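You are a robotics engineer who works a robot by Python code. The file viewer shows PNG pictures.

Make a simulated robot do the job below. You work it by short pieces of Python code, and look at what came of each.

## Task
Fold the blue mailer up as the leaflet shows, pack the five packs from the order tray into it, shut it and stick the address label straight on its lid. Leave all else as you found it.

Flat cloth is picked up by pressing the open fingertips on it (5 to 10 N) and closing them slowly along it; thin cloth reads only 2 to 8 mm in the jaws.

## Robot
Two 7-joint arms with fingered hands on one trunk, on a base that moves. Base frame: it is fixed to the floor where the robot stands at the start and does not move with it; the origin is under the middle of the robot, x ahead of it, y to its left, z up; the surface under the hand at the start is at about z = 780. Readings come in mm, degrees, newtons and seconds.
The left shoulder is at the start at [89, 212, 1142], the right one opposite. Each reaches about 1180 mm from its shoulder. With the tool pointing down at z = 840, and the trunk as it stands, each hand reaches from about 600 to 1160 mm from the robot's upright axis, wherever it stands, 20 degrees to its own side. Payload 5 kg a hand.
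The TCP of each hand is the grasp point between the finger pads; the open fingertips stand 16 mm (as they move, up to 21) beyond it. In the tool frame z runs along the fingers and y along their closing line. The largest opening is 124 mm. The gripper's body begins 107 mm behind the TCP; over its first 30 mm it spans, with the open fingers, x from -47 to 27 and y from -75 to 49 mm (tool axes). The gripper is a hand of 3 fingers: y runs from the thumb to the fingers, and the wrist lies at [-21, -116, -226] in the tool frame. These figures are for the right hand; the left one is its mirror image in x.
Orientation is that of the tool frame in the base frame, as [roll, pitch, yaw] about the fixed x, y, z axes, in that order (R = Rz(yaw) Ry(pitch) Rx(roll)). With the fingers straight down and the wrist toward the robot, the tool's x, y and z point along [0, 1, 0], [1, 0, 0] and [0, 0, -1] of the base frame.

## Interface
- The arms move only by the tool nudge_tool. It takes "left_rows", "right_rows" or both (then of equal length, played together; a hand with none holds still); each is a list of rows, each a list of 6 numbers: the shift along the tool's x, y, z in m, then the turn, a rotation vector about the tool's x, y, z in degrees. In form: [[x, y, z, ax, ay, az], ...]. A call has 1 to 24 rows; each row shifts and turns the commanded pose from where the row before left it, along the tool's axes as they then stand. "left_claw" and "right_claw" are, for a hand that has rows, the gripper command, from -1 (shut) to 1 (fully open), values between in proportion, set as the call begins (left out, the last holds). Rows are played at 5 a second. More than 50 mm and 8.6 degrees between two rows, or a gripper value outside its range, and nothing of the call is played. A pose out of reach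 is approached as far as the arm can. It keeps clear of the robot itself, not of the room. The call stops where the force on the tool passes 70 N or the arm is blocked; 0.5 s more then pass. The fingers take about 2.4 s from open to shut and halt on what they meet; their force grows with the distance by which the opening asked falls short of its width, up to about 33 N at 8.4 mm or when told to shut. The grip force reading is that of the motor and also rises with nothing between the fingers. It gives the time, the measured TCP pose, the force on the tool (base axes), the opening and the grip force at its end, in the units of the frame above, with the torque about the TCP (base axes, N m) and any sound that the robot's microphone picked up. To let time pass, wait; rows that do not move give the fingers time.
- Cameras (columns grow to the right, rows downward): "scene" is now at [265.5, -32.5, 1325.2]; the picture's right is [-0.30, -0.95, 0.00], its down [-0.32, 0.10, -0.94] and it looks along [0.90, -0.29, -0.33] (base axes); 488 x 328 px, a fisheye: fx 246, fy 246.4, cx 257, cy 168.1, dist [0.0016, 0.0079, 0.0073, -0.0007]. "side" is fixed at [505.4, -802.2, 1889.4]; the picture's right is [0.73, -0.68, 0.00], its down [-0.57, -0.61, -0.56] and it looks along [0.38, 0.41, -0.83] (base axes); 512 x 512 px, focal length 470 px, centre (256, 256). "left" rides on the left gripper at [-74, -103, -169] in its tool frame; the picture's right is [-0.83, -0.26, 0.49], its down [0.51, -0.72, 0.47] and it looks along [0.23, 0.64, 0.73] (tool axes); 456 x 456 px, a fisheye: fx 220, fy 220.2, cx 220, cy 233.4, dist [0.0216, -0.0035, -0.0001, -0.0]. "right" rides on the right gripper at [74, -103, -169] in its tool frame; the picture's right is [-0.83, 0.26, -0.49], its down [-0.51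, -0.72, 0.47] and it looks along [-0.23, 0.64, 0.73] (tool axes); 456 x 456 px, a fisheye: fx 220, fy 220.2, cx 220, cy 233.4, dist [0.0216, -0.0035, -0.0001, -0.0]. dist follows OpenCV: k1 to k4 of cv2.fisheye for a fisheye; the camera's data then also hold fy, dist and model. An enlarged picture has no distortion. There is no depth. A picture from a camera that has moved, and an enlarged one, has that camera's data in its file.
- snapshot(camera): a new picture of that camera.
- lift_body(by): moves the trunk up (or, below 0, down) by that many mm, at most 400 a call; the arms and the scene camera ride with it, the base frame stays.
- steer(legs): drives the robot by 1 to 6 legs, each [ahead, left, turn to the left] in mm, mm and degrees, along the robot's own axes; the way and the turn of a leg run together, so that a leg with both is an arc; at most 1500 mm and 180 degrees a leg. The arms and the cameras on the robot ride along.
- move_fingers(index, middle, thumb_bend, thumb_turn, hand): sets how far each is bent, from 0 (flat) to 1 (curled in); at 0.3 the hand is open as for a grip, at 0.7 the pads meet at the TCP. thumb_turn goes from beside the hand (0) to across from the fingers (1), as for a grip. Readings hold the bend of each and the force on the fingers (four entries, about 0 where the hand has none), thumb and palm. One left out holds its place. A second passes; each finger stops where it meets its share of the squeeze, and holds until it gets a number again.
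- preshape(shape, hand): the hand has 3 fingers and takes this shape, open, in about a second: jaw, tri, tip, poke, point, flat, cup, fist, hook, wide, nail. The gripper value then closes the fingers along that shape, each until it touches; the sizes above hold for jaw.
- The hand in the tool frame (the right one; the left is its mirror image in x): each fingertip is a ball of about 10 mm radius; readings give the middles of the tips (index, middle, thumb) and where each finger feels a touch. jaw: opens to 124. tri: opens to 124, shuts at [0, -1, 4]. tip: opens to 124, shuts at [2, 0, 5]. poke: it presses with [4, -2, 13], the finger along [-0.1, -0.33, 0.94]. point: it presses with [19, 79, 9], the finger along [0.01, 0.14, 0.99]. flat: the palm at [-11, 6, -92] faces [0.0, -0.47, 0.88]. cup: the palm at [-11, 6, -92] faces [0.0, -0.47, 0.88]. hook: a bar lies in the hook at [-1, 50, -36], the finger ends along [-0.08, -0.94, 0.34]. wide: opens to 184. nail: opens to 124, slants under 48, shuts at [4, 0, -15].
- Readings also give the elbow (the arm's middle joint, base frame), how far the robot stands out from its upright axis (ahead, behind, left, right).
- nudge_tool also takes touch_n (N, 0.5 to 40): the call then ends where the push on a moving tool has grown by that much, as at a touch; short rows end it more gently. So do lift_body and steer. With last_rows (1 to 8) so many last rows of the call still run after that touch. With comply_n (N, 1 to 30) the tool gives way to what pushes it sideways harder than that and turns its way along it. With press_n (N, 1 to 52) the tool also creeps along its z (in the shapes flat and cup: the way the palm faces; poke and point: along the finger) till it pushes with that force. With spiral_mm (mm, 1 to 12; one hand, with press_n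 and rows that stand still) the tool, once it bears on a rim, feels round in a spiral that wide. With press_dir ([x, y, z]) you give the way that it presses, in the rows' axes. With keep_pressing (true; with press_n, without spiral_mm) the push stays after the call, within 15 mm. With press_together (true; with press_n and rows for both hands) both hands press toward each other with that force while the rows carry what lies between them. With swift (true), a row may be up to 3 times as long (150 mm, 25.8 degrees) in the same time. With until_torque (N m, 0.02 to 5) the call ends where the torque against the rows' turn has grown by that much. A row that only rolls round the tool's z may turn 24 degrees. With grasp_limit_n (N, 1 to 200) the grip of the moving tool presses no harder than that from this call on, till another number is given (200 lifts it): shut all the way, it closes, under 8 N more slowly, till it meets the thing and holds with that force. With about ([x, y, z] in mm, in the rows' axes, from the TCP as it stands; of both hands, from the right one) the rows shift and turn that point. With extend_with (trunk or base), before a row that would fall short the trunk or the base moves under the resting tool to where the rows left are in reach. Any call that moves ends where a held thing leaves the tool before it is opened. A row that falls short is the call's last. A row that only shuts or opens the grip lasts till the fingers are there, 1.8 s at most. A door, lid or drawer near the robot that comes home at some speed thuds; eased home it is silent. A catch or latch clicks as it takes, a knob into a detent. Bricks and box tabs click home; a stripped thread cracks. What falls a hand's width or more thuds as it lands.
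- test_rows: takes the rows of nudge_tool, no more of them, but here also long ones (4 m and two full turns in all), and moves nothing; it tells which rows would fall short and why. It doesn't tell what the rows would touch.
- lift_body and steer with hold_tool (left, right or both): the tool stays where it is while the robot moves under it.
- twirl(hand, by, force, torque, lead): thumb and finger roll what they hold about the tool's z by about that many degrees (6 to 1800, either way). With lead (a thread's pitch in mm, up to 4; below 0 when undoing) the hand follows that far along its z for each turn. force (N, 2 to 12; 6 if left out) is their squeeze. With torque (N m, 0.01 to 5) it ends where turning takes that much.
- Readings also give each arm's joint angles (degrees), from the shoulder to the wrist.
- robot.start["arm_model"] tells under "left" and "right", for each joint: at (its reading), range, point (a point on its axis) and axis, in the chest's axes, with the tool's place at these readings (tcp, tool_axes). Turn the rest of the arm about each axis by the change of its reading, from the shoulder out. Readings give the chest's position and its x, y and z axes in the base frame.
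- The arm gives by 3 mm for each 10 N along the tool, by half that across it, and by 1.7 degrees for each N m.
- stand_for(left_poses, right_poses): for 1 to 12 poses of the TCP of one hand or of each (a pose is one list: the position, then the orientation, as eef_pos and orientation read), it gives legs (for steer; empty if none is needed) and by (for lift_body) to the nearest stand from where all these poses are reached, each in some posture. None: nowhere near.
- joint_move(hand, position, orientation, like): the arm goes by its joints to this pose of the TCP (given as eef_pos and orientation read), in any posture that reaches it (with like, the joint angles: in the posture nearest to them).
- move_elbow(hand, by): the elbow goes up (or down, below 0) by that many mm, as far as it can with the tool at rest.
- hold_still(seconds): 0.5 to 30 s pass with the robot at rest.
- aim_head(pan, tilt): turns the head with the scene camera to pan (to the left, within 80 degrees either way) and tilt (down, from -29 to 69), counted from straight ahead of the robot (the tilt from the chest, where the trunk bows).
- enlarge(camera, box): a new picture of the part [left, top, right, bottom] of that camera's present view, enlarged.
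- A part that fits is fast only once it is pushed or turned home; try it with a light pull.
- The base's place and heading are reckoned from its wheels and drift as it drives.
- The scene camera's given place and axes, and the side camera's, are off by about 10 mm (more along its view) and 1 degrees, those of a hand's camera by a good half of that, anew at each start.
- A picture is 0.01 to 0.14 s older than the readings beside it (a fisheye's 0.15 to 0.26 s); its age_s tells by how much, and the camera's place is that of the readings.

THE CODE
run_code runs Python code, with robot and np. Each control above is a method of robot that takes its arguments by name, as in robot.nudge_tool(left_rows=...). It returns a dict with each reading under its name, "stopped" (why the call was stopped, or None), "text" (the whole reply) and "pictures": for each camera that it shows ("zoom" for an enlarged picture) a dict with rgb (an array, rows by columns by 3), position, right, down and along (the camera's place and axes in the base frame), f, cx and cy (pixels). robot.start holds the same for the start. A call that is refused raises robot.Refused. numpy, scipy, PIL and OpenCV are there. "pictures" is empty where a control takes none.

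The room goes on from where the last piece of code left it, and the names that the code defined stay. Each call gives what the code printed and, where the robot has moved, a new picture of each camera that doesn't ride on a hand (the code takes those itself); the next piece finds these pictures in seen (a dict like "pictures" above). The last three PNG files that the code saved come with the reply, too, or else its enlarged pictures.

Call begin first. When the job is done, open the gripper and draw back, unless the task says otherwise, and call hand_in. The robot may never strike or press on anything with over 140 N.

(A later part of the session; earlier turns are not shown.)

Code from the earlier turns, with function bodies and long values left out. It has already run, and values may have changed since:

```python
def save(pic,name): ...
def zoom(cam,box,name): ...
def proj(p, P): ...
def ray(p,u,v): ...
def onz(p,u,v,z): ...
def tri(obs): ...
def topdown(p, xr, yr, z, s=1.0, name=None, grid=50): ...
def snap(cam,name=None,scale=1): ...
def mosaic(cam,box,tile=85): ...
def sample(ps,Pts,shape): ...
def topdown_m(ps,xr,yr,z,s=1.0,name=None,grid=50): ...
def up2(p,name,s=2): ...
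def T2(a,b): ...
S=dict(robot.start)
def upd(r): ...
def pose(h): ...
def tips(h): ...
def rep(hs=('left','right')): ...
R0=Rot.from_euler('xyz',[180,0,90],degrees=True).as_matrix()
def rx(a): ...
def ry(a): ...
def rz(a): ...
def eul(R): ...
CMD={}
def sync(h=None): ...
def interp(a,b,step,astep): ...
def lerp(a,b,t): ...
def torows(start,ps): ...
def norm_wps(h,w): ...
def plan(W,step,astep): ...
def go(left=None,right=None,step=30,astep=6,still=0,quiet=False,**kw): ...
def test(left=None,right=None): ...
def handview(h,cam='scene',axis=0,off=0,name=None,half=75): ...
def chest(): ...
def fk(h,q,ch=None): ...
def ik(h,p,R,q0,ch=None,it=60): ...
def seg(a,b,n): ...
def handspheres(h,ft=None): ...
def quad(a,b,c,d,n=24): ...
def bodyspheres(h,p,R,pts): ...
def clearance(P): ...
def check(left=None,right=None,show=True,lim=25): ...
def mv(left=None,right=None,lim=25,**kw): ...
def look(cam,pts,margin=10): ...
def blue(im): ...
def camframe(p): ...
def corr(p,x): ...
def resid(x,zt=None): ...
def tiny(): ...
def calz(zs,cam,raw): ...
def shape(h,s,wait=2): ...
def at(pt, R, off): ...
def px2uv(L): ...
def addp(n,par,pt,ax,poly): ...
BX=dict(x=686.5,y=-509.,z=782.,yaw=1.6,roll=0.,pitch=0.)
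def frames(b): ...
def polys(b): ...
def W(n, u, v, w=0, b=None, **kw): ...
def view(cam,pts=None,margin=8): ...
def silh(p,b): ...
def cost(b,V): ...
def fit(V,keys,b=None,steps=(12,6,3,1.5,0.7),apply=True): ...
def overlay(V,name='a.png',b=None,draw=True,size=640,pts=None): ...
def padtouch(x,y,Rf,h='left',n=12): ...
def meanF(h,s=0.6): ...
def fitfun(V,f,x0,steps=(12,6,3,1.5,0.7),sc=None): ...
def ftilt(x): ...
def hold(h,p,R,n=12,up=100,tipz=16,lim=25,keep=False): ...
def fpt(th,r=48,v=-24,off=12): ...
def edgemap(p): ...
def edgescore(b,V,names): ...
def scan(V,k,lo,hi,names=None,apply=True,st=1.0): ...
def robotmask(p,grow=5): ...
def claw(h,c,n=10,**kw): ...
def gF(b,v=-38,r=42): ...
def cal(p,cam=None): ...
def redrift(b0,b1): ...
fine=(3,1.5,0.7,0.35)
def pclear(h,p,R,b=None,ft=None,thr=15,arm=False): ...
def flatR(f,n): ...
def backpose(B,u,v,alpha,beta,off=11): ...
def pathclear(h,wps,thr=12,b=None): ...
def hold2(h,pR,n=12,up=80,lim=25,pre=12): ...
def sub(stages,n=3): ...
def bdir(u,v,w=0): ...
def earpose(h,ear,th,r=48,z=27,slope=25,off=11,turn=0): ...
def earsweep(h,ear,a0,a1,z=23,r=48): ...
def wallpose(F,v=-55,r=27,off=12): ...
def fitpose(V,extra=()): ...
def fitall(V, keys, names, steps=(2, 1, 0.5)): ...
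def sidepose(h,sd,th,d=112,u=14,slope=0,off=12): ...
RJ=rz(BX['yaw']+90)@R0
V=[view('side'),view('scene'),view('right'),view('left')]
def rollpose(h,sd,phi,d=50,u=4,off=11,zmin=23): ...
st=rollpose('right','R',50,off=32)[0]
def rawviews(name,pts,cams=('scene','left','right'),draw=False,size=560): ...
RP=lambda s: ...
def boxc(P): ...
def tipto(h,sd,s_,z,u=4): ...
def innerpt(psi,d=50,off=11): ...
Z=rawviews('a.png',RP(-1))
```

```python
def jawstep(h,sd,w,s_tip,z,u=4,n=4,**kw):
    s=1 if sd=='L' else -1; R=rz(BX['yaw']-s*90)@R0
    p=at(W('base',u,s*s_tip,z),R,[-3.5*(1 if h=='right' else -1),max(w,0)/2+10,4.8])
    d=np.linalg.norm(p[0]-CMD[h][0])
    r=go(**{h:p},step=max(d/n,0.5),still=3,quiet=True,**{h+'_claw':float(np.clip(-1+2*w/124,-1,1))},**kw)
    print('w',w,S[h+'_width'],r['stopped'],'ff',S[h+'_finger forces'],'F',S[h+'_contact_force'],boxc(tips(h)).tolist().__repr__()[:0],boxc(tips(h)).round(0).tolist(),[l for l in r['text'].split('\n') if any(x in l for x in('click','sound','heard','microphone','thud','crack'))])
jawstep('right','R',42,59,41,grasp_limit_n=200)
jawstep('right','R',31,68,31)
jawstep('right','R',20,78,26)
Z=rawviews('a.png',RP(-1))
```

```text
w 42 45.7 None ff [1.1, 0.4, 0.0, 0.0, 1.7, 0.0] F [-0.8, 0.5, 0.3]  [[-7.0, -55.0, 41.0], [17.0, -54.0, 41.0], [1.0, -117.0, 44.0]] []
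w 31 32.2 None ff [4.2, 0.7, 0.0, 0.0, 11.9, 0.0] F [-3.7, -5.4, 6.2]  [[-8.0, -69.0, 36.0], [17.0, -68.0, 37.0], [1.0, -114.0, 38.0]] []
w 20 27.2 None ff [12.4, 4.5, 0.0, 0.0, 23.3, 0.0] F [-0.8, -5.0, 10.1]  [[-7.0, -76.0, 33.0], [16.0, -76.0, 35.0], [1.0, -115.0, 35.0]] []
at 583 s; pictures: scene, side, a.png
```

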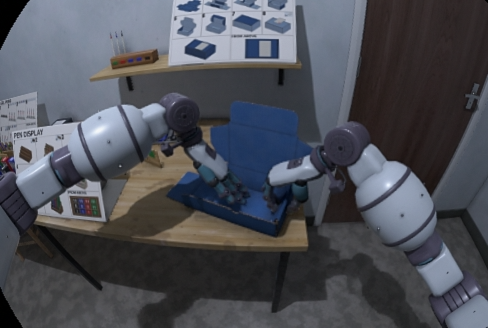

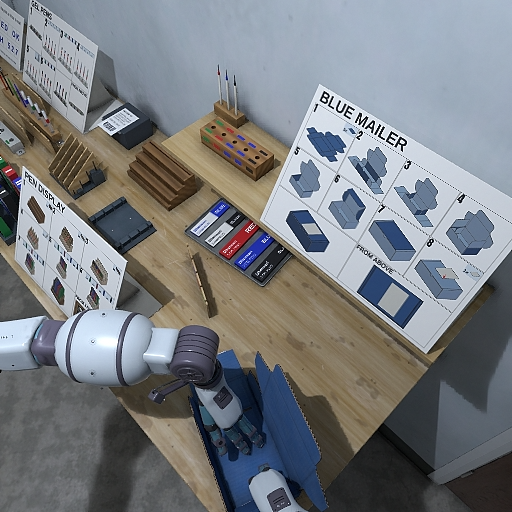

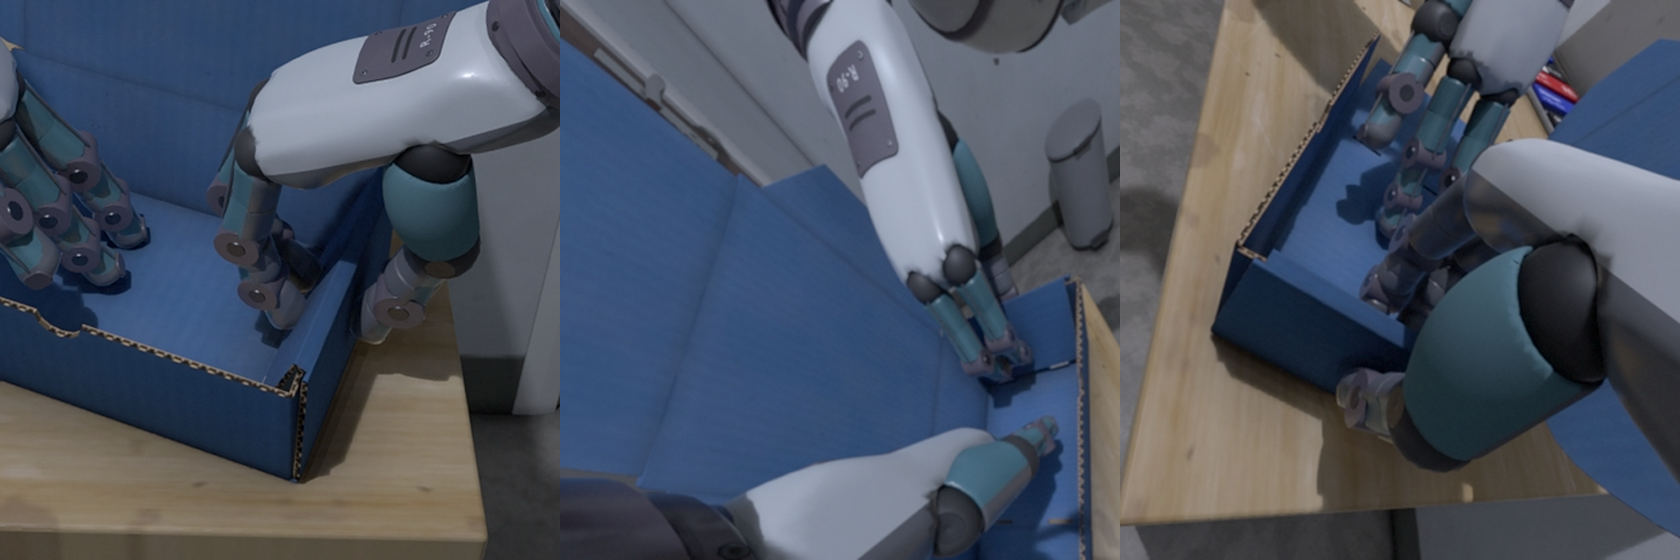

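```python
z1=view('scene',[W('base',-66,-100,70)],margin=14)
z2=view('left',[W('base',u,-85,5) for u in(-60,60)],margin=4)
z3=view('right',[W('base',-66,-100,70)],margin=30)
overlay([z1,z2,z3],size=600,draw=False); print(S['text'])
```

```text
clock: 582.9
left_eef_pos: [630.7, -493.0, 817.2]
left_orientation: [-157.8, -0.8, 8.6]
left_contact_force: [0.8, -0.1, 11.9]
left_mean force: [1.09, 0.16, 11.56]
left_torque: [-1.47, -0.43, 0.12]
left_width: 0.0
left_grip_force: 0.0
left_shape: flat
left_bend: [0.02, 0.0, 0.7, 0.0]
left_finger forces: [0.1, 11.8, 0.1, 0.1, 0.1, 0.0]
left_fingertips: [[-15.7, 113.8, -24.0], [14.9, 131.0, -24.7], [-51.0, 68.9, -58.1]]
left_touch: [-, [15.1, 134.5, -18.3], -]
left_joint angles: [100.3, 45.7, -72.1, 96.7, 82.9, -80.9, -32.8]
left_elbow: [328.4, -158.6, 1049.7]
right_eef_pos: [594.1, -725.7, 819.1]
right_orientation: [179.7, 0.0, 159.9]
right_contact_force: [-0.8, -5.0, 10.1]
right_mean force: [-2.05, -5.34, 10.71]
right_torque: [-0.02, 0.04, -0.07]
right_width: 27.2
right_grip_force: 27.8
right_shape: jaw
right_bend: [0.64, 0.63, 0.63, 1.0]
right_finger forces: [12.4, 4.5, 0.0, 0.0, 23.3, 0.0]
right_fingertips: [[7.7, 21.8, 3.8], [-15.0, 22.4, 2.4], [-0.4, -16.4, 1.9]]
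right_touch: [[8.3, 14.5, 6.7], [-14.9, 15.0, 5.3], [1.6, -8.7, 2.1]]
right_joint angles: [71.2, 28.4, -36.7, 106.5, 64.4, -83.6, -21.4]
right_elbow: [275.7, -1111.3, 850.9]
right joints allow a turn about the tool's z of: [90.0, -170.0]
trunk travel left (down, up): [-364.0, 199.0]
robot x, y, heading: [-95.7, -686.5, -0.5]
stands out: [798.0, 283.0, 620.0, 513.0]
chest position: [-33.2, -685.7, 1181.3]
chest axes: [[0.8505, -0.0105, -0.5259], [0.0126, 0.9999, 0.0005], [0.5258, -0.007, 0.8506]]
head pan, tilt: [3.0, 39.9]
at 583 s; pictures: a.png
```

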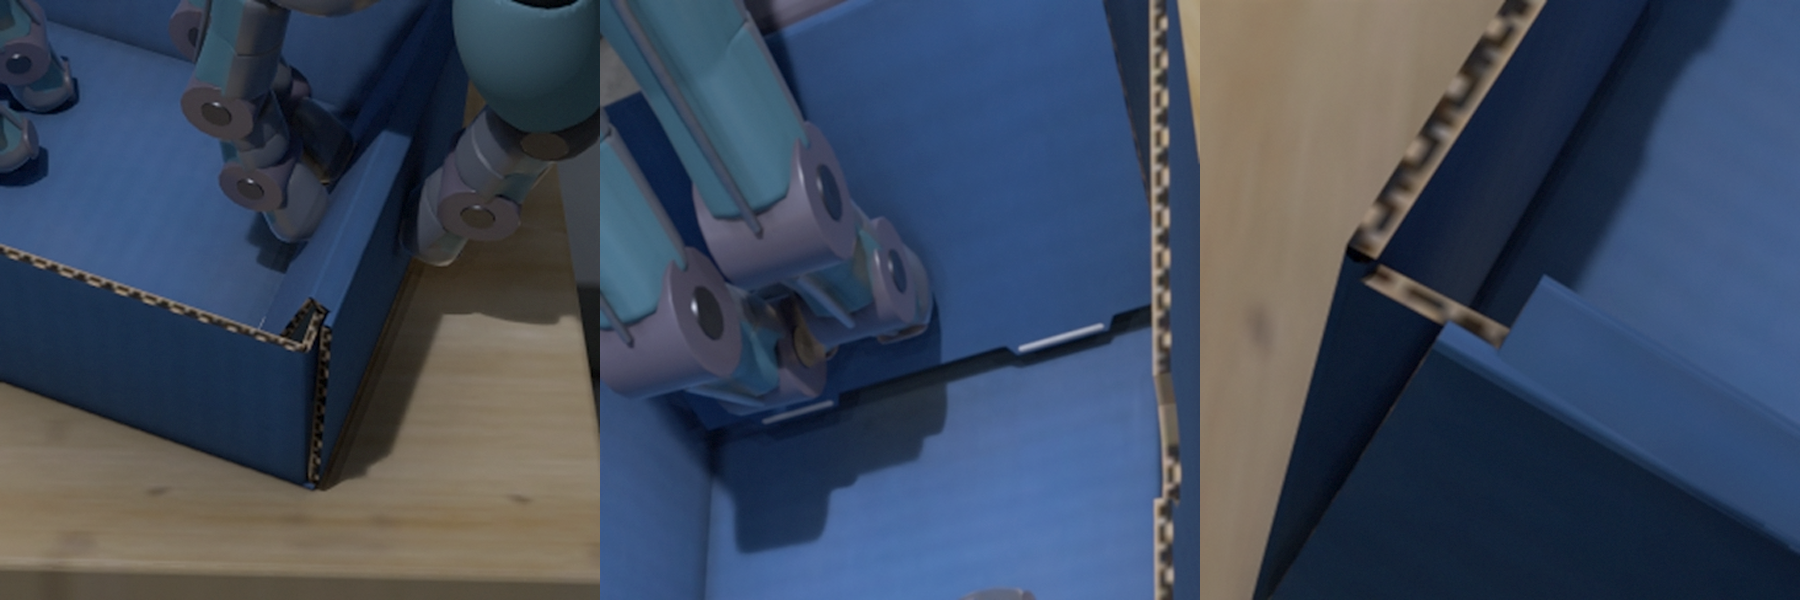

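```python
def px(p,x,y,size=600): s=p['rgb'].shape[0]/size; return (p,(x+0.5)*s-0.5,(y+0.5)*s-0.5)
def onplane(o,n,pt):
    p,u,v=o; d=ray(p,u,v); return p['position']+d*((pt-p['position'])@n)/(d@n)
print([z['rgb'].shape for z in (z1,z2,z3)])
un=bdir(1,0,0)
for nm,xy,u in (('peak',(313,300),-65.3),('spine outer',(326,312),-65.3),('outer top',(329,328),-69.5),('outer bottom',(316,487),-69.5),('inner low',(287,337),-64),('Ftop corner',(303,346),-78)):
    print(nm,boxc(onplane(px(z1,*xy),un,W('base',u,0,0))))
for nm,xy,u in (('peak',(345,277),-65.3),('spine outer',(300,348),-65.3),('outer top',(250,322),-69.5),('Ftop',(155,250),-78)):
    print('R',nm,boxc(onplane(px(z3,*xy),un,W('base',u,0,0))))
for nm,xy in (('tabF a',(420,350)),('tabF b',(503,327)),('tabB a',(165,422)),('tabB b',(232,403))):
    print(nm,[boxc(onz(*px(z2,*xy),782+z)) for z in (1,5)])
```

```text
[(488, 488, 3), (456, 456, 3), (456, 456, 3)]
peak [ -65.3 -102.6   70.5]
spine outer [ -65.3 -106.2   67.4]
outer top [ -69.5 -108.5   67.1]
outer bottom [ -69.5 -108.5   -1. ]
inner low [-64.  -96.   50.8]
Ftop corner [ -78.  -104.5   68.2]
R peak [-65.3 -97.5  72.3]
R spine outer [ -65.3 -101.    66.5]
R outer top [ -69.5 -102.6   68.4]
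R Ftop [ -78.  -101.6   68.8]
tabF a [array([-30.4, -77.4,   1. ]), array([-32.2, -73.9,   5. ])]
tabF b [array([-51.4, -77.3,   1. ]), array([-52.8, -73.8,   5. ])]
tabB a [array([ 42.7, -77.2,   1. ]), array([ 39.6, -73.7,   5. ])]
tabB b [array([ 22.1, -77.3,   1. ]), array([ 19.4, -73.8,   5. ])]
at 583 s; pictures: none, as the robot has not moved
```

```python
BX.update(sR=90,pR=45,iR=115)
V=[view('side'),view('scene'),view('right'),view('left')]
x,b=fitfun(V[:3],lambda x:dict(BX,x=x[0],y=x[1],yaw=x[2],B=x[3],roll=x[4],z=782-106*np.sin(np.radians(min(x[4],0)))),[BX['x'],BX['y'],BX['yaw'],83,0],steps=(4,2,1,0.5),sc=[1,1,.3,.4,.3]); print(x); BX.update(x=x[0],y=x[1],yaw=x[2],B=x[3])
scan(V[:3],'F',75,100,['F','eFL'],st=0.5)
z1=view('side',[W('base',66,-100,70)],margin=10)
z2=view('left',[W('base',66,-100,70)],margin=10)
overlay(V[:2],size=600); overlay([z1,z2],size=600,draw=False,name='b.png')
```

```text
[ 627.4 -632.6  -19.4   83.8    0.3]
F 81.5 per view [81.5 81.5 84. ] [2.7 1.6 1.1]
at 583 s; pictures: a.png, b.png
```

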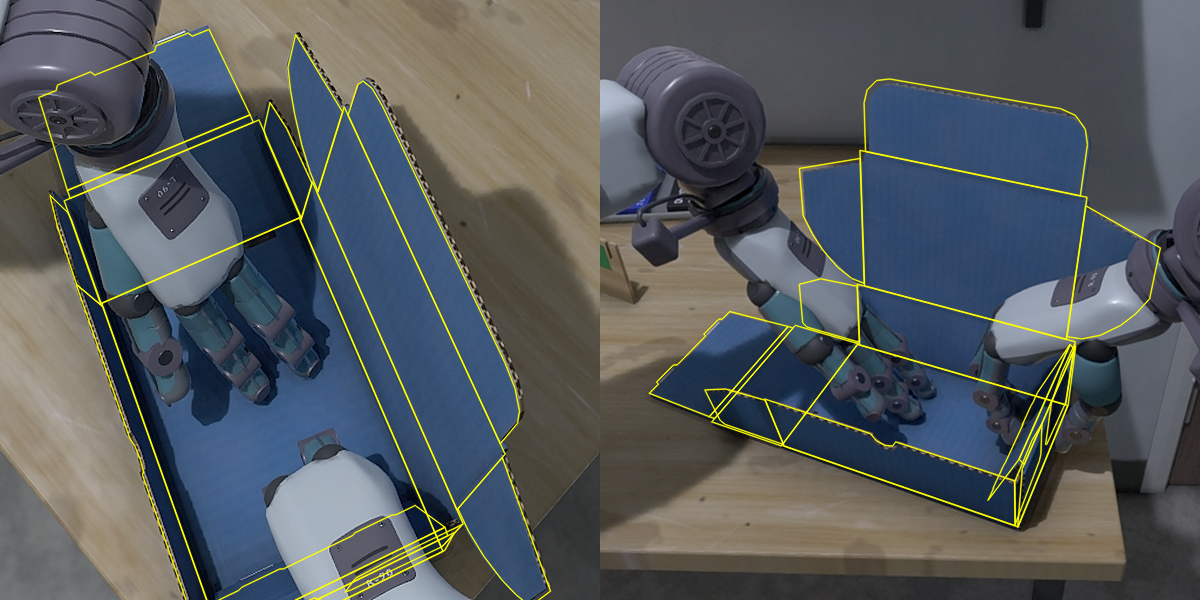

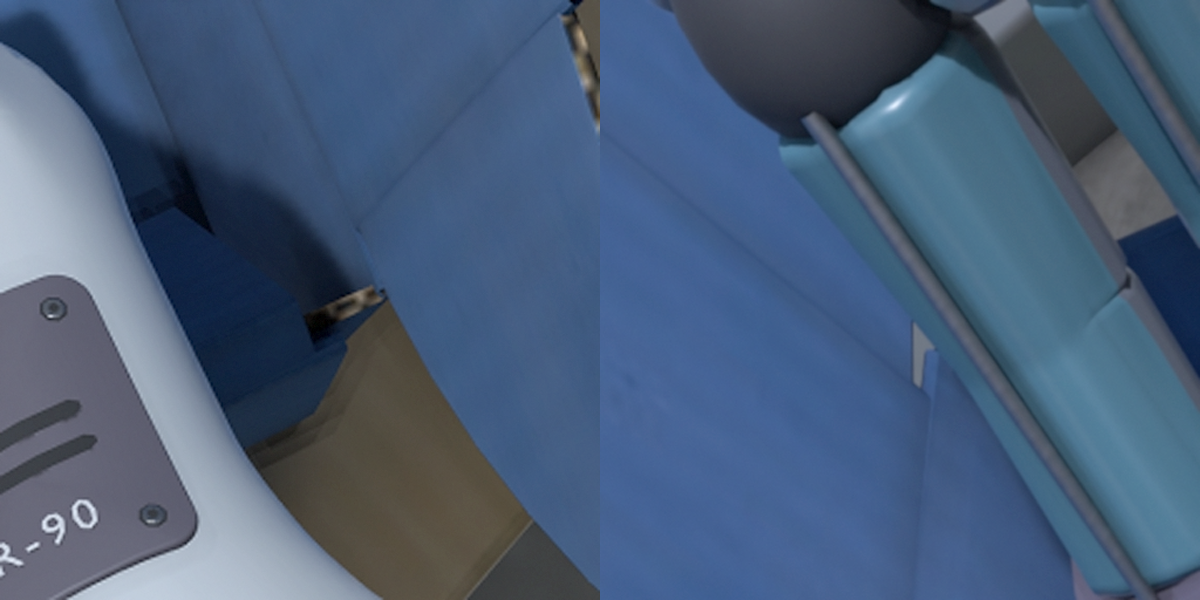

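```python
jawstep('right','R',42,59,43)
jawstep('right','R',62,54,52)
r=go(right=[tipto('right','R',*innerpt(p)) for p in (30,15,0,-15)]+[tipto('right','R',62,115),tipto('right','R',85,150)],step=5,touch_n=10); print(S['right_finger forces'])
Z=rawviews('a.png',[W('base',u,-v,z) for u in(-80,80) for z in (0,120) for v in(20,160)])
```

```text
w 42 44.0 None ff [0.0, 0.6, 0.0, 0.0, 1.6, 0.1] F [-0.5, -0.6, -1.0]  [[-5.0, -60.0, 45.0], [18.0, -59.0, 44.0], [2.0, -119.0, 45.0]] []
w 62 62.4 None ff [0.1, 0.7, 0.1, 0.0, 0.0, 0.0] F [0.5, 0.1, 0.3]  [[-8.0, -54.0, 53.0], [17.0, -52.0, 52.0], [1.0, -137.0, 53.0]] []
t 592.2 stopped: None []
  right pos [ 586.3 -751.8  938.3] ori [179.8  -0.1 160.5] F [ 0.3  1.7 -1.1] T [0.03, 0.02, 0.03] w 62.4 ff [0.0, 0.0, 0.0, 0.0, 0.1, 0.1] elbow [  315.8 -1120.4   906. ] q [ 79.2  29.9 -32.5 110.1  72.  -92.6 -16.2]
   err right [ 0.5 -0.3  1.8] 0.3
[0.0, 0.0, 0.0, 0.0, 0.1, 0.1]
at 592 s; pictures: scene, side, a.png
```

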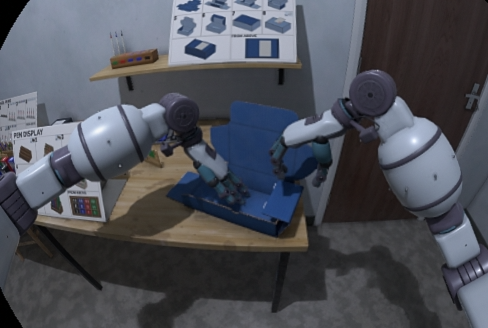

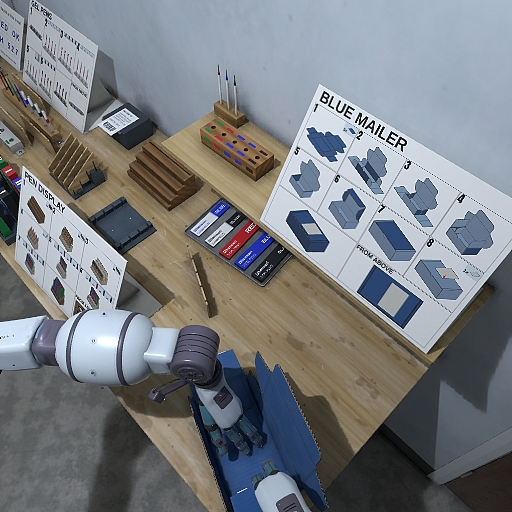

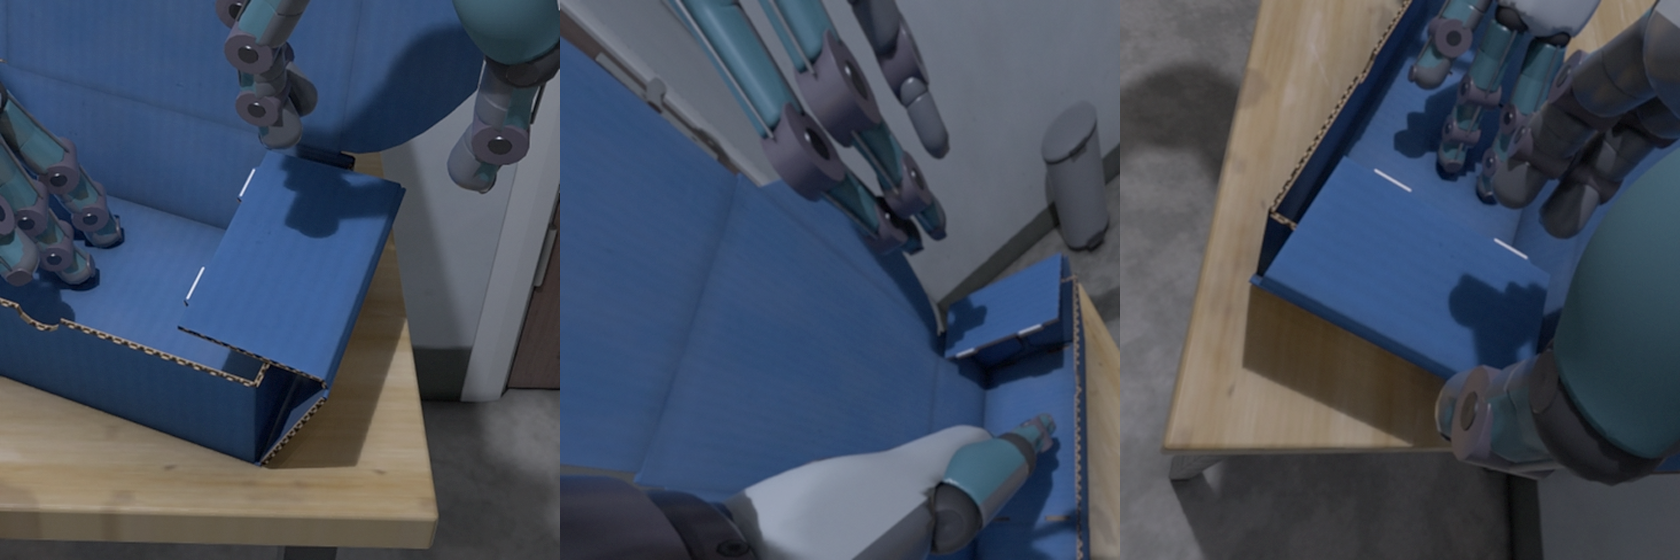

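```python
BX.update(sR=65,pR=40,iR=70,eFR=84,eBR=84)
V=[view('side'),view('scene'),view('right'),view('left')]
fit(V[:3],['x','y','yaw','B'],steps=fine)
z1=view('scene',[W('base',-66,-115,40)],margin=20)
fitall([z1,V[1],V[2]],['sR','pR','iR'],['sR','iR'],steps=(6,3,1.5,0.7))
z2=view('right',[W('base',-66,-135,62)],margin=25)
overlay([z1,z2],size=700,draw=False); overlay([z1,V[1]],size=600,name='b.png')
```

```text
{'x': np.float64(627.4), 'y': np.float64(-631.8), 'yaw': np.float64(-19.5), 'B': np.float64(83.8)}
{'sR': 68.3, 'pR': 47.0, 'iR': 70.9}
at 592 s; pictures: a.png, b.png
```

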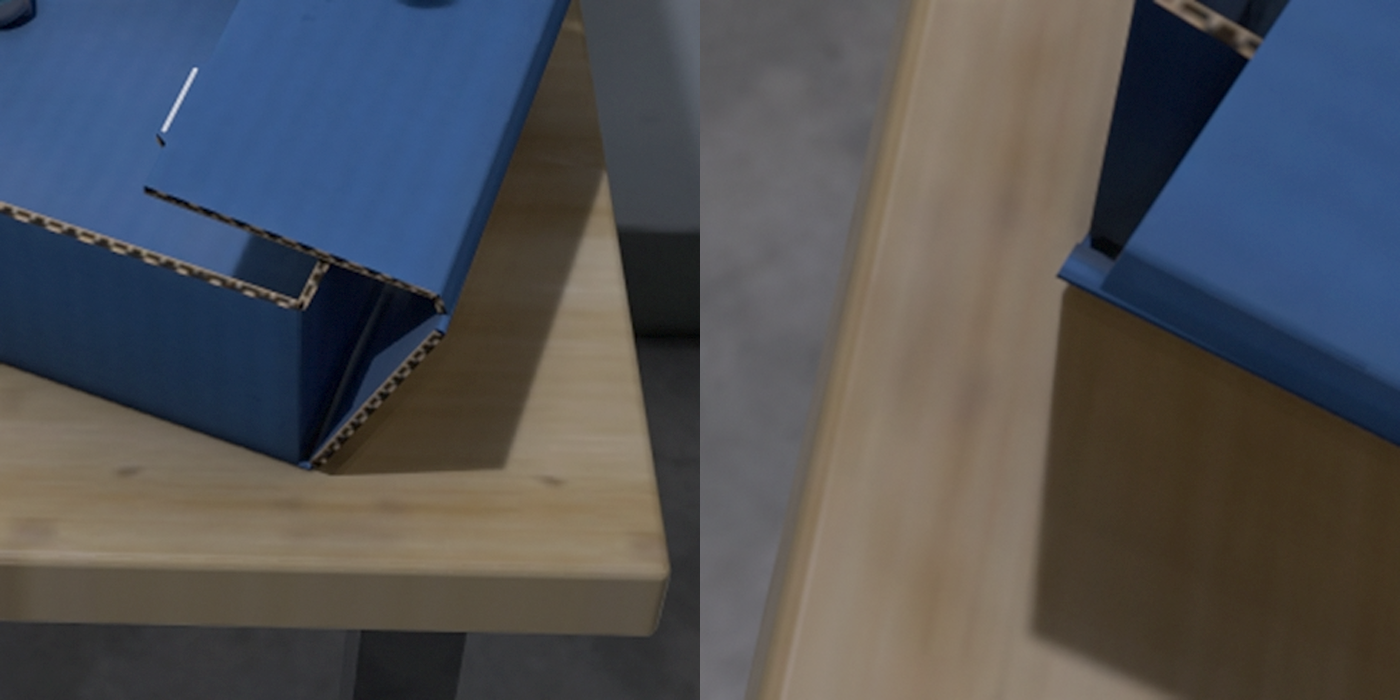

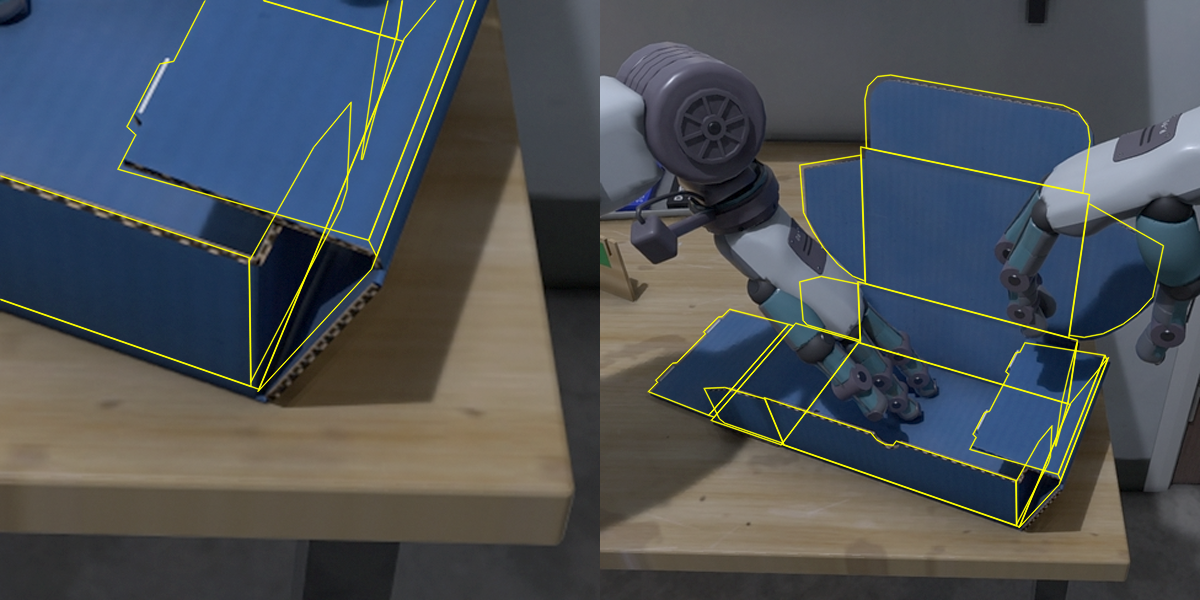

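```python
ft=np.array(S['right_fingertips']); RJ=rz(BX['yaw']+90)@R0
def dustpush(B,off=12,v=-120): return at(W('dR',68.3+125,v,-off,B=B),RJ,ft[0])
d0=dustpush(84,off=35)
wp=[(CMD['right'][0]+bdir(0,-125,0),None),(d0[0]+bdir(0,-75,0),RJ),d0]
print(pathclear('right',wp,15),pclear('right',*dustpush(94),b=dict(BX,B=94)))
mv(right=wp,quiet=True,step=15,lim=10)
go(right=dustpush(96),step=3,touch_n=4); print(S['right_finger forces'],S.get('right_touch'))
V=[view('side'),view('scene')]; BX['B']=91; fit(V,['B','lid','yaw','x','y'],steps=fine)
go(right=d0,step=3,quiet=True); upd(robot.hold_still(seconds=1))
V=[view('side'),view('scene')]; BX.update(B=88,lid=0); fit(V,['B','lid','yaw','x','y'],steps=fine); overlay(V,size=500)
```

```text
{} {'lid:index': 14, 'dR:index': 1}
t 601.2 stopped: None []
  right pos [ 644.7 -808.4  913. ] ori [179.8  -0.2 160.5] F [1.1 0.1 0.3] T [-0.02, 0.03, -0.04] w 62.1 ff [0.9, 0.0, 0.1, 0.0, 0.0, 0.0] elbow [  310.8 -1133.9   908.8] q [ 79.4  31.3 -30.5 100.2  73.4 -91.  -26.6]
   err right [-0.6 -0.3  1.6] 0.3
[0.9, 0.0, 0.1, 0.0, 0.0, 0.0] [[19.9, 48.9, -11.9], None, None]
{'B': 94.7, 'lid': 4.2, 'yaw': np.float64(-19.3), 'x': np.float64(626.7), 'y': np.float64(-636.2)}
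{'B': 91, 'lid': 3, 'yaw': np.float64(-19.9), 'x': np.float64(623.7), 'y': np.float64(-634.0)}
at 606 s; pictures: scene, side, a.png
```

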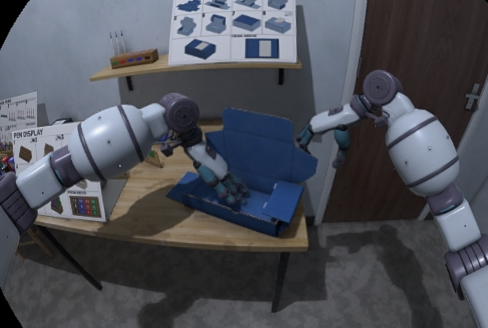

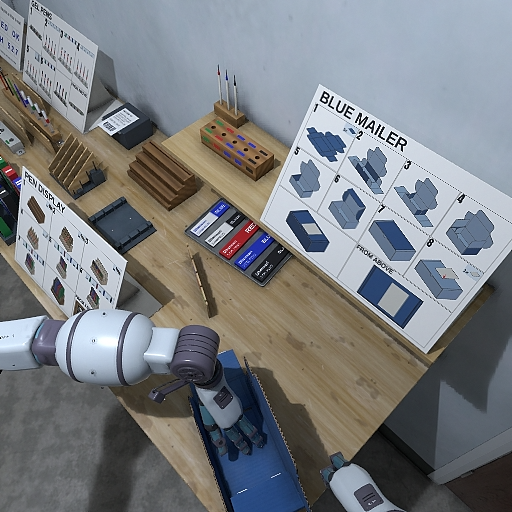

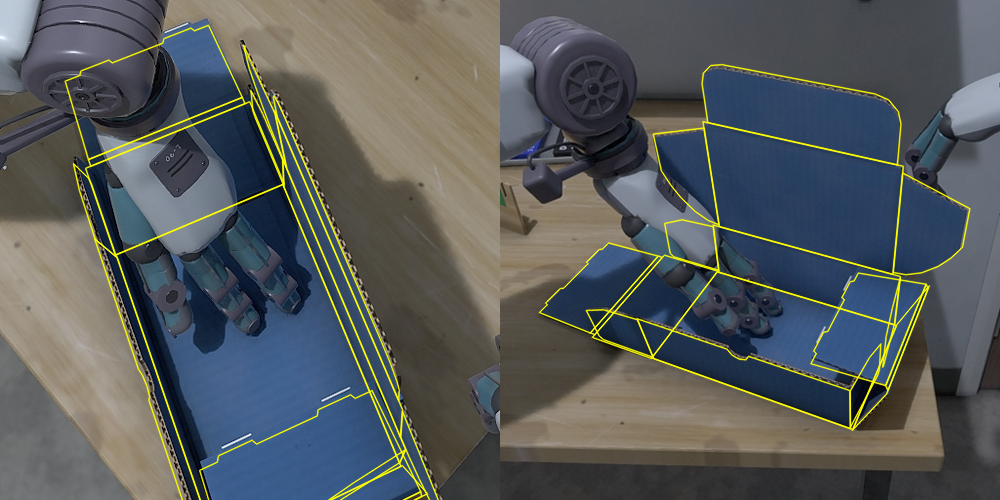

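```python
BX.update(x=625.5,y=-632,yaw=-19.7)
def frontpush(F,off=12,v=-55): return at(W('F',-68.8-42,v,-off,F=F),RJ,ft[1])
f0=frontpush(82,off=32)
wp=[(CMD['right'][0]+bdir(0,-95,0),None),(W('base',-110,-250,130),None),(f0[0]+[0,0,70],RJ),f0]
print(pathclear('right',wp,15),pclear('right',*frontpush(92),b=dict(BX,F=92)))
mv(right=wp,quiet=True,step=20,lim=10)
go(right=frontpush(93),step=2,touch_n=3); print(S['right_finger forces'],S.get('right_touch'))
V=[view('side'),view('scene')]; fit(V,['B','yaw','x','y'],steps=fine); scan(V,'F',75,100,['F','eFL'],st=0.5)
go(right=f0,step=3,quiet=True); go(right=(CMD['right'][0]+bdir(0,-30,100),None),quiet=True)
V=[view('side'),view('scene'),view('right')]; fit(V,['B','lid','yaw','x','y'],steps=fine); scan(V,'F',75,100,['F','eFL'],st=0.5); overlay(V,size=560)
```

```text
{} {'F:middle': 1, 'iR:middle': 9}
t 616.3 stopped: None []
  right pos [ 504.2 -690.4  831.3] ori [179.8  -0.1 160.8] F [-3.7  0.3  0. ] T [-0.01, -0.01, 0.14] w 62.1 ff [0.0, 2.4, 0.1, 0.1, 0.1, 0.1] elbow [  253.9 -1114.8   838.7] q [ 67.7  29.3 -38.7 119.9  61.3 -85.9 -11.4]
   err right [0.4 0.9 1.6] 0.4
[0.0, 2.4, 0.1, 0.1, 0.1, 0.1] [None, [-24.7, 57.0, -12.3], None]
{'B': 88.3, 'yaw': -20.0, 'x': 623.2, 'y': -632.7}
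F 93.5 per view [94.  92.5] [2.3 1.4]
{'B': 88.3, 'lid': 3.4, 'yaw': -19.7, 'x': 623.6, 'y': -633.4}
F 87.5 per view [87.5 87.5 75. ] [2.6 1.5 1.6]
at 620 s; pictures: scene, side, a.png
```

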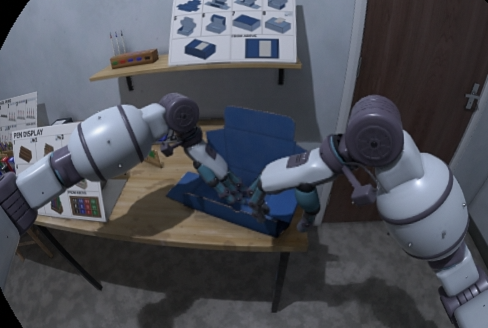

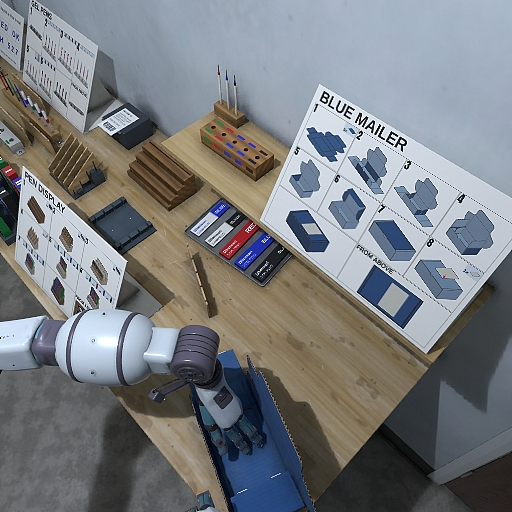

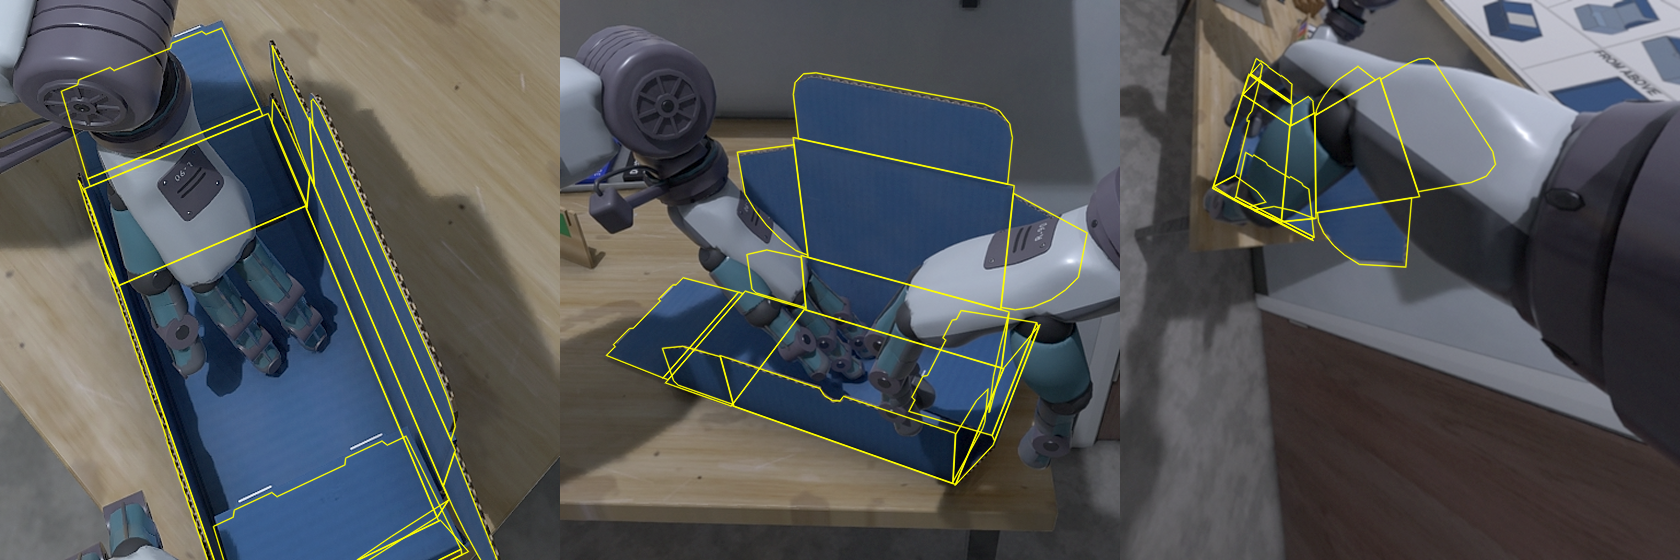

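```python
BX.update(x=624.5,y=-631.7,yaw=-19.7)
def thumbto(h,sd,s_,z,tilt,u=4,w=None):
    s=1 if sd=='L' else -1; R=rz(BX['yaw']-s*90)@ry(-tilt)@R0
    th=np.array(S[h+'_fingertips'][2]) if w is None else np.array([0,-w/2-10,3.3])
    return at(W('base',u-3,s*s_,z),R,th)
wp=[thumbto('right','R',165,110,25),thumbto('right','R',155,56,25)]
print(pathclear('right',wp,15))
mv(right=wp,quiet=True,step=15,lim=10); print(boxc(tips('right')))
r=mv(right=[thumbto('right','R',117,58,25)],step=4,touch_n=6,lim=10); print(boxc(tips('right')),S['right_finger forces'])
Z=rawviews('a.png',RP(-1))
```

```text
{'sR:thumb': 12, 'pR:thumb': 12, 'iR:index': 14, 'iR:middle': 13}
[[  -6.   -78.3   94. ]
 [  18.   -78.3   93.4]
 [   2.4 -154.5   59.2]]
t 625.5 stopped: None []
  right pos [ 599.2 -708.7  865.2] ori [155.1   0.1 160.4] F [-0.1 -1.2  0. ] T [-0.02, 0.01, 0.01] w 61.7 ff [0.0, 0.0, 0.1, 0.0, 1.0, 0.1] elbow [  221.6 -1102.1   804.3] q [ 60.6  26.7 -23.3 109.8  74.6 -69.5 -32.1]
   err right [ 0.8 -1.4  3.4] 0.2
[[  -6.2  -41.7   95.9]
 [  17.8  -41.8   95.4]
 [   2.1 -118.6   62.9]] [0.0, 0.0, 0.1, 0.0, 1.0, 0.1]
at 625 s; pictures: scene, side, a.png
```

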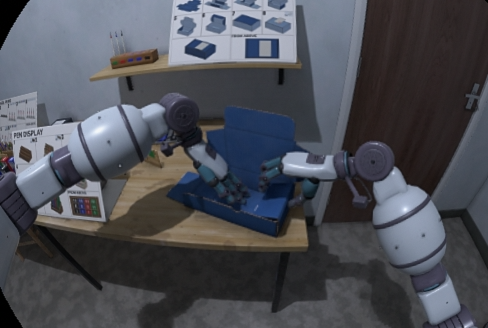

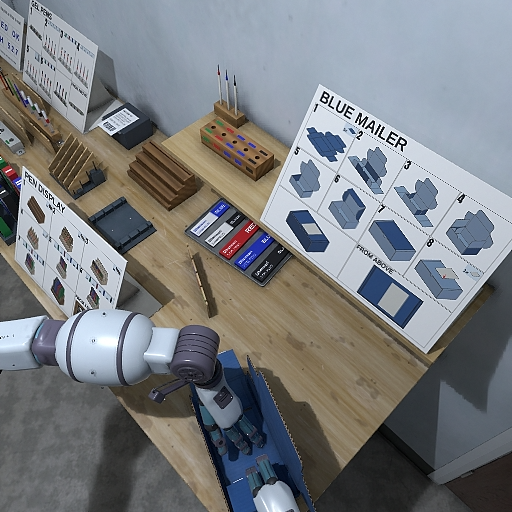

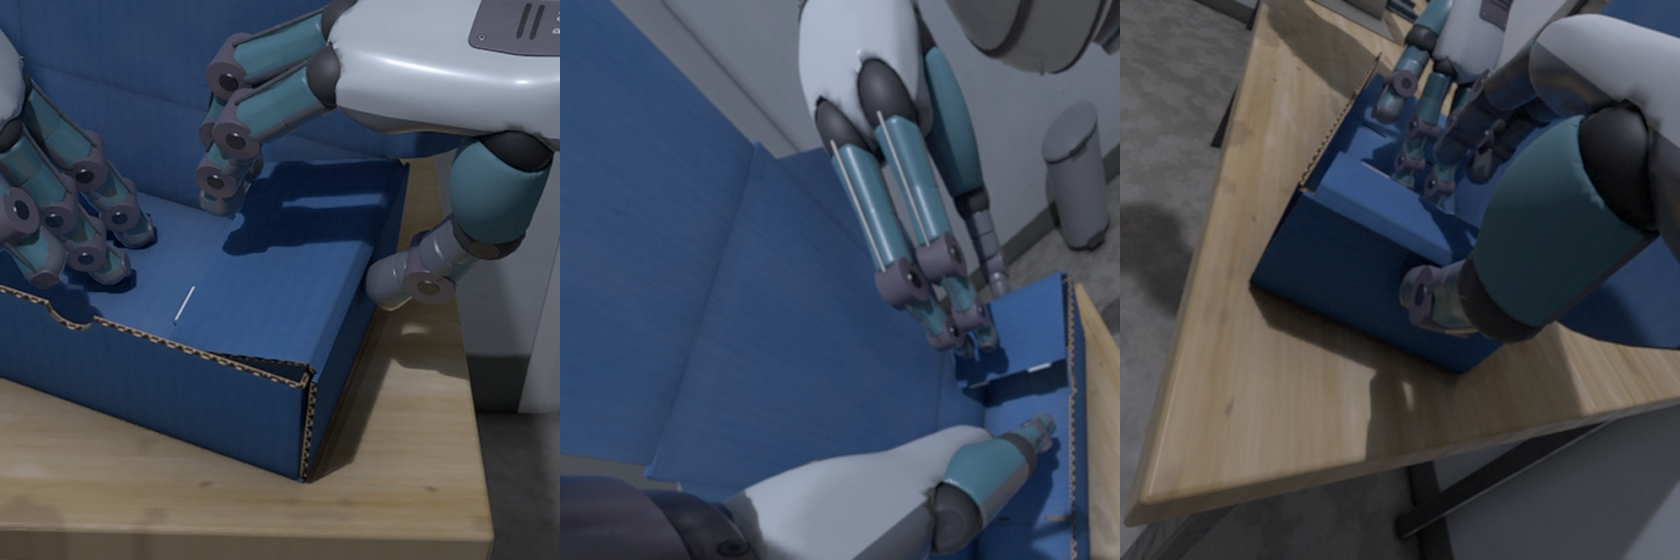

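```python
def snd(r): return [l for l in r['text'].split('\n') if any(x in l for x in('click','sound','heard','microphone','thud','crack'))]
def thumbstep(h,sd,w,z,tilt=0,s_=117,n=5,u=4,**kw):
    p=thumbto(h,sd,s_,z,tilt,u=u,w=max(w,4))
    d=np.linalg.norm(p[0]-CMD[h][0])
    r=go(**{h:p},step=max(d/n,0.5),astep=3,still=3,quiet=True,**{h+'_claw':float(np.clip(-1+2*w/124,-1,1))},**kw)
    print('w',w,S[h+'_width'],r['stopped'],'ff',S[h+'_finger forces'],'F',S[h+'_mean force'] if h+'_mean force' in r else S[h+'_contact_force'],boxc(tips(h)).round(0).tolist(),snd(r)); return r
thumbstep('right','R',52,49,12)
thumbstep('right','R',44,41,0)
thumbstep('right','R',34,31,0)
thumbstep('right','R',25,26,0)
def seam(sd):
    s=1 if sd=='L' else -1
    z1=view('scene',[W('base',-66,s*100,60)],margin=14)
    z2=view('left' if sd=='R' else 'right',[W('base',u,s*90,5) for u in(-60,60)],margin=4)
    z3=view('right' if sd=='R' else 'left',[W('base',-66,s*100,70)],margin=30)
    overlay([z1,z2,z3],size=560,draw=False)
seam('R')
```

```text
w 52 50.1 None ff [0.0, 0.1, 0.0, 0.0, 0.8, 0.1] F [0.62, -0.69, 0.21] [[-6.0, -51.0, 66.0], [18.0, -49.0, 66.0], [2.0, -116.0, 53.0]] []
w 44 33.4 None ff [0.7, 0.2, 0.1, 0.0, 1.0, 0.1] F [-0.02, -0.36, 1.03] [[-5.0, -60.0, 44.0], [19.0, -59.0, 44.0], [3.0, -116.0, 45.0]] []
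w 34 33.5 None ff [1.0, 0.1, 0.0, 0.0, 0.0, 0.1] F [0.46, 0.44, 0.67] [[-6.0, -62.0, 34.0], [18.0, -63.0, 33.0], [3.0, -118.0, 34.0]] []
w 25 21.1 None ff [1.0, 0.0, 0.0, 0.0, 1.1, 0.0] F [-1.05, -1.73, 1.58] [[-5.0, -74.0, 27.0], [18.0, -73.0, 29.0], [2.0, -114.0, 29.0]] []
at 634 s; pictures: scene, side, a.png
```

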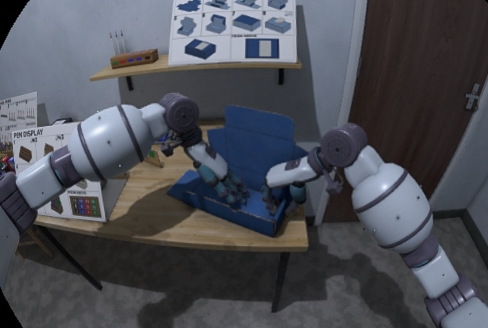

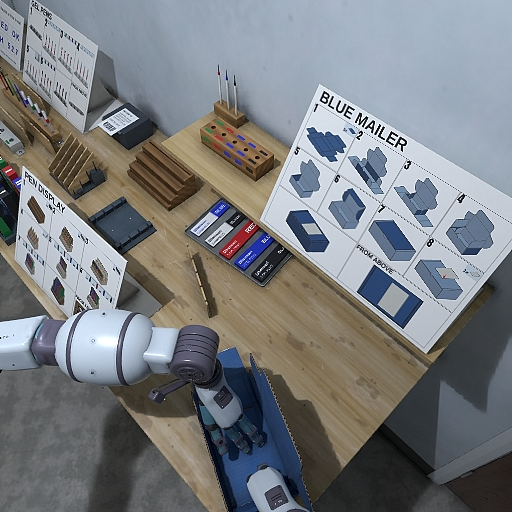

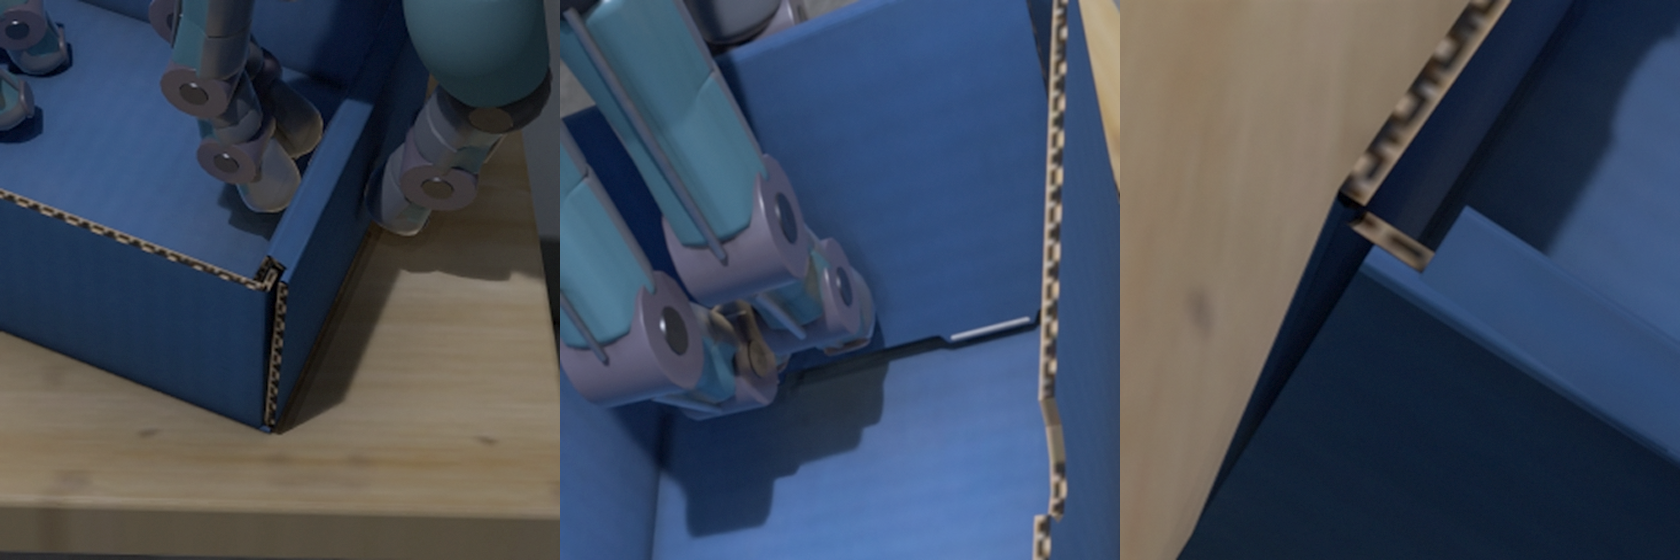

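```python
r=thumbstep('right','R',15,26,0)
r=thumbstep('right','R',8,26,0)
seam('R')
```

```text
w 15 13.6 stopped in row 8 (right hand): the held thing left the tool; the commanded pose is now the measured one ff [0.7, 0.5, 0.0, 0.0, 0.0, 0.0] F [-0.03, 1.06, 0.71] [[-7.0, -81.0, 28.0], [18.0, -81.0, 28.0], [2.0, -117.0, 29.0]] []
w 8 13.5 None ff [10.3, 5.3, 0.1, 0.1, 13.5, 0.1] F [1.13, 1.65, 3.12] [[-7.0, -88.0, 27.0], [16.0, -89.0, 28.0], [1.0, -111.0, 28.0]] []
at 639 s; pictures: scene, side, a.png
```

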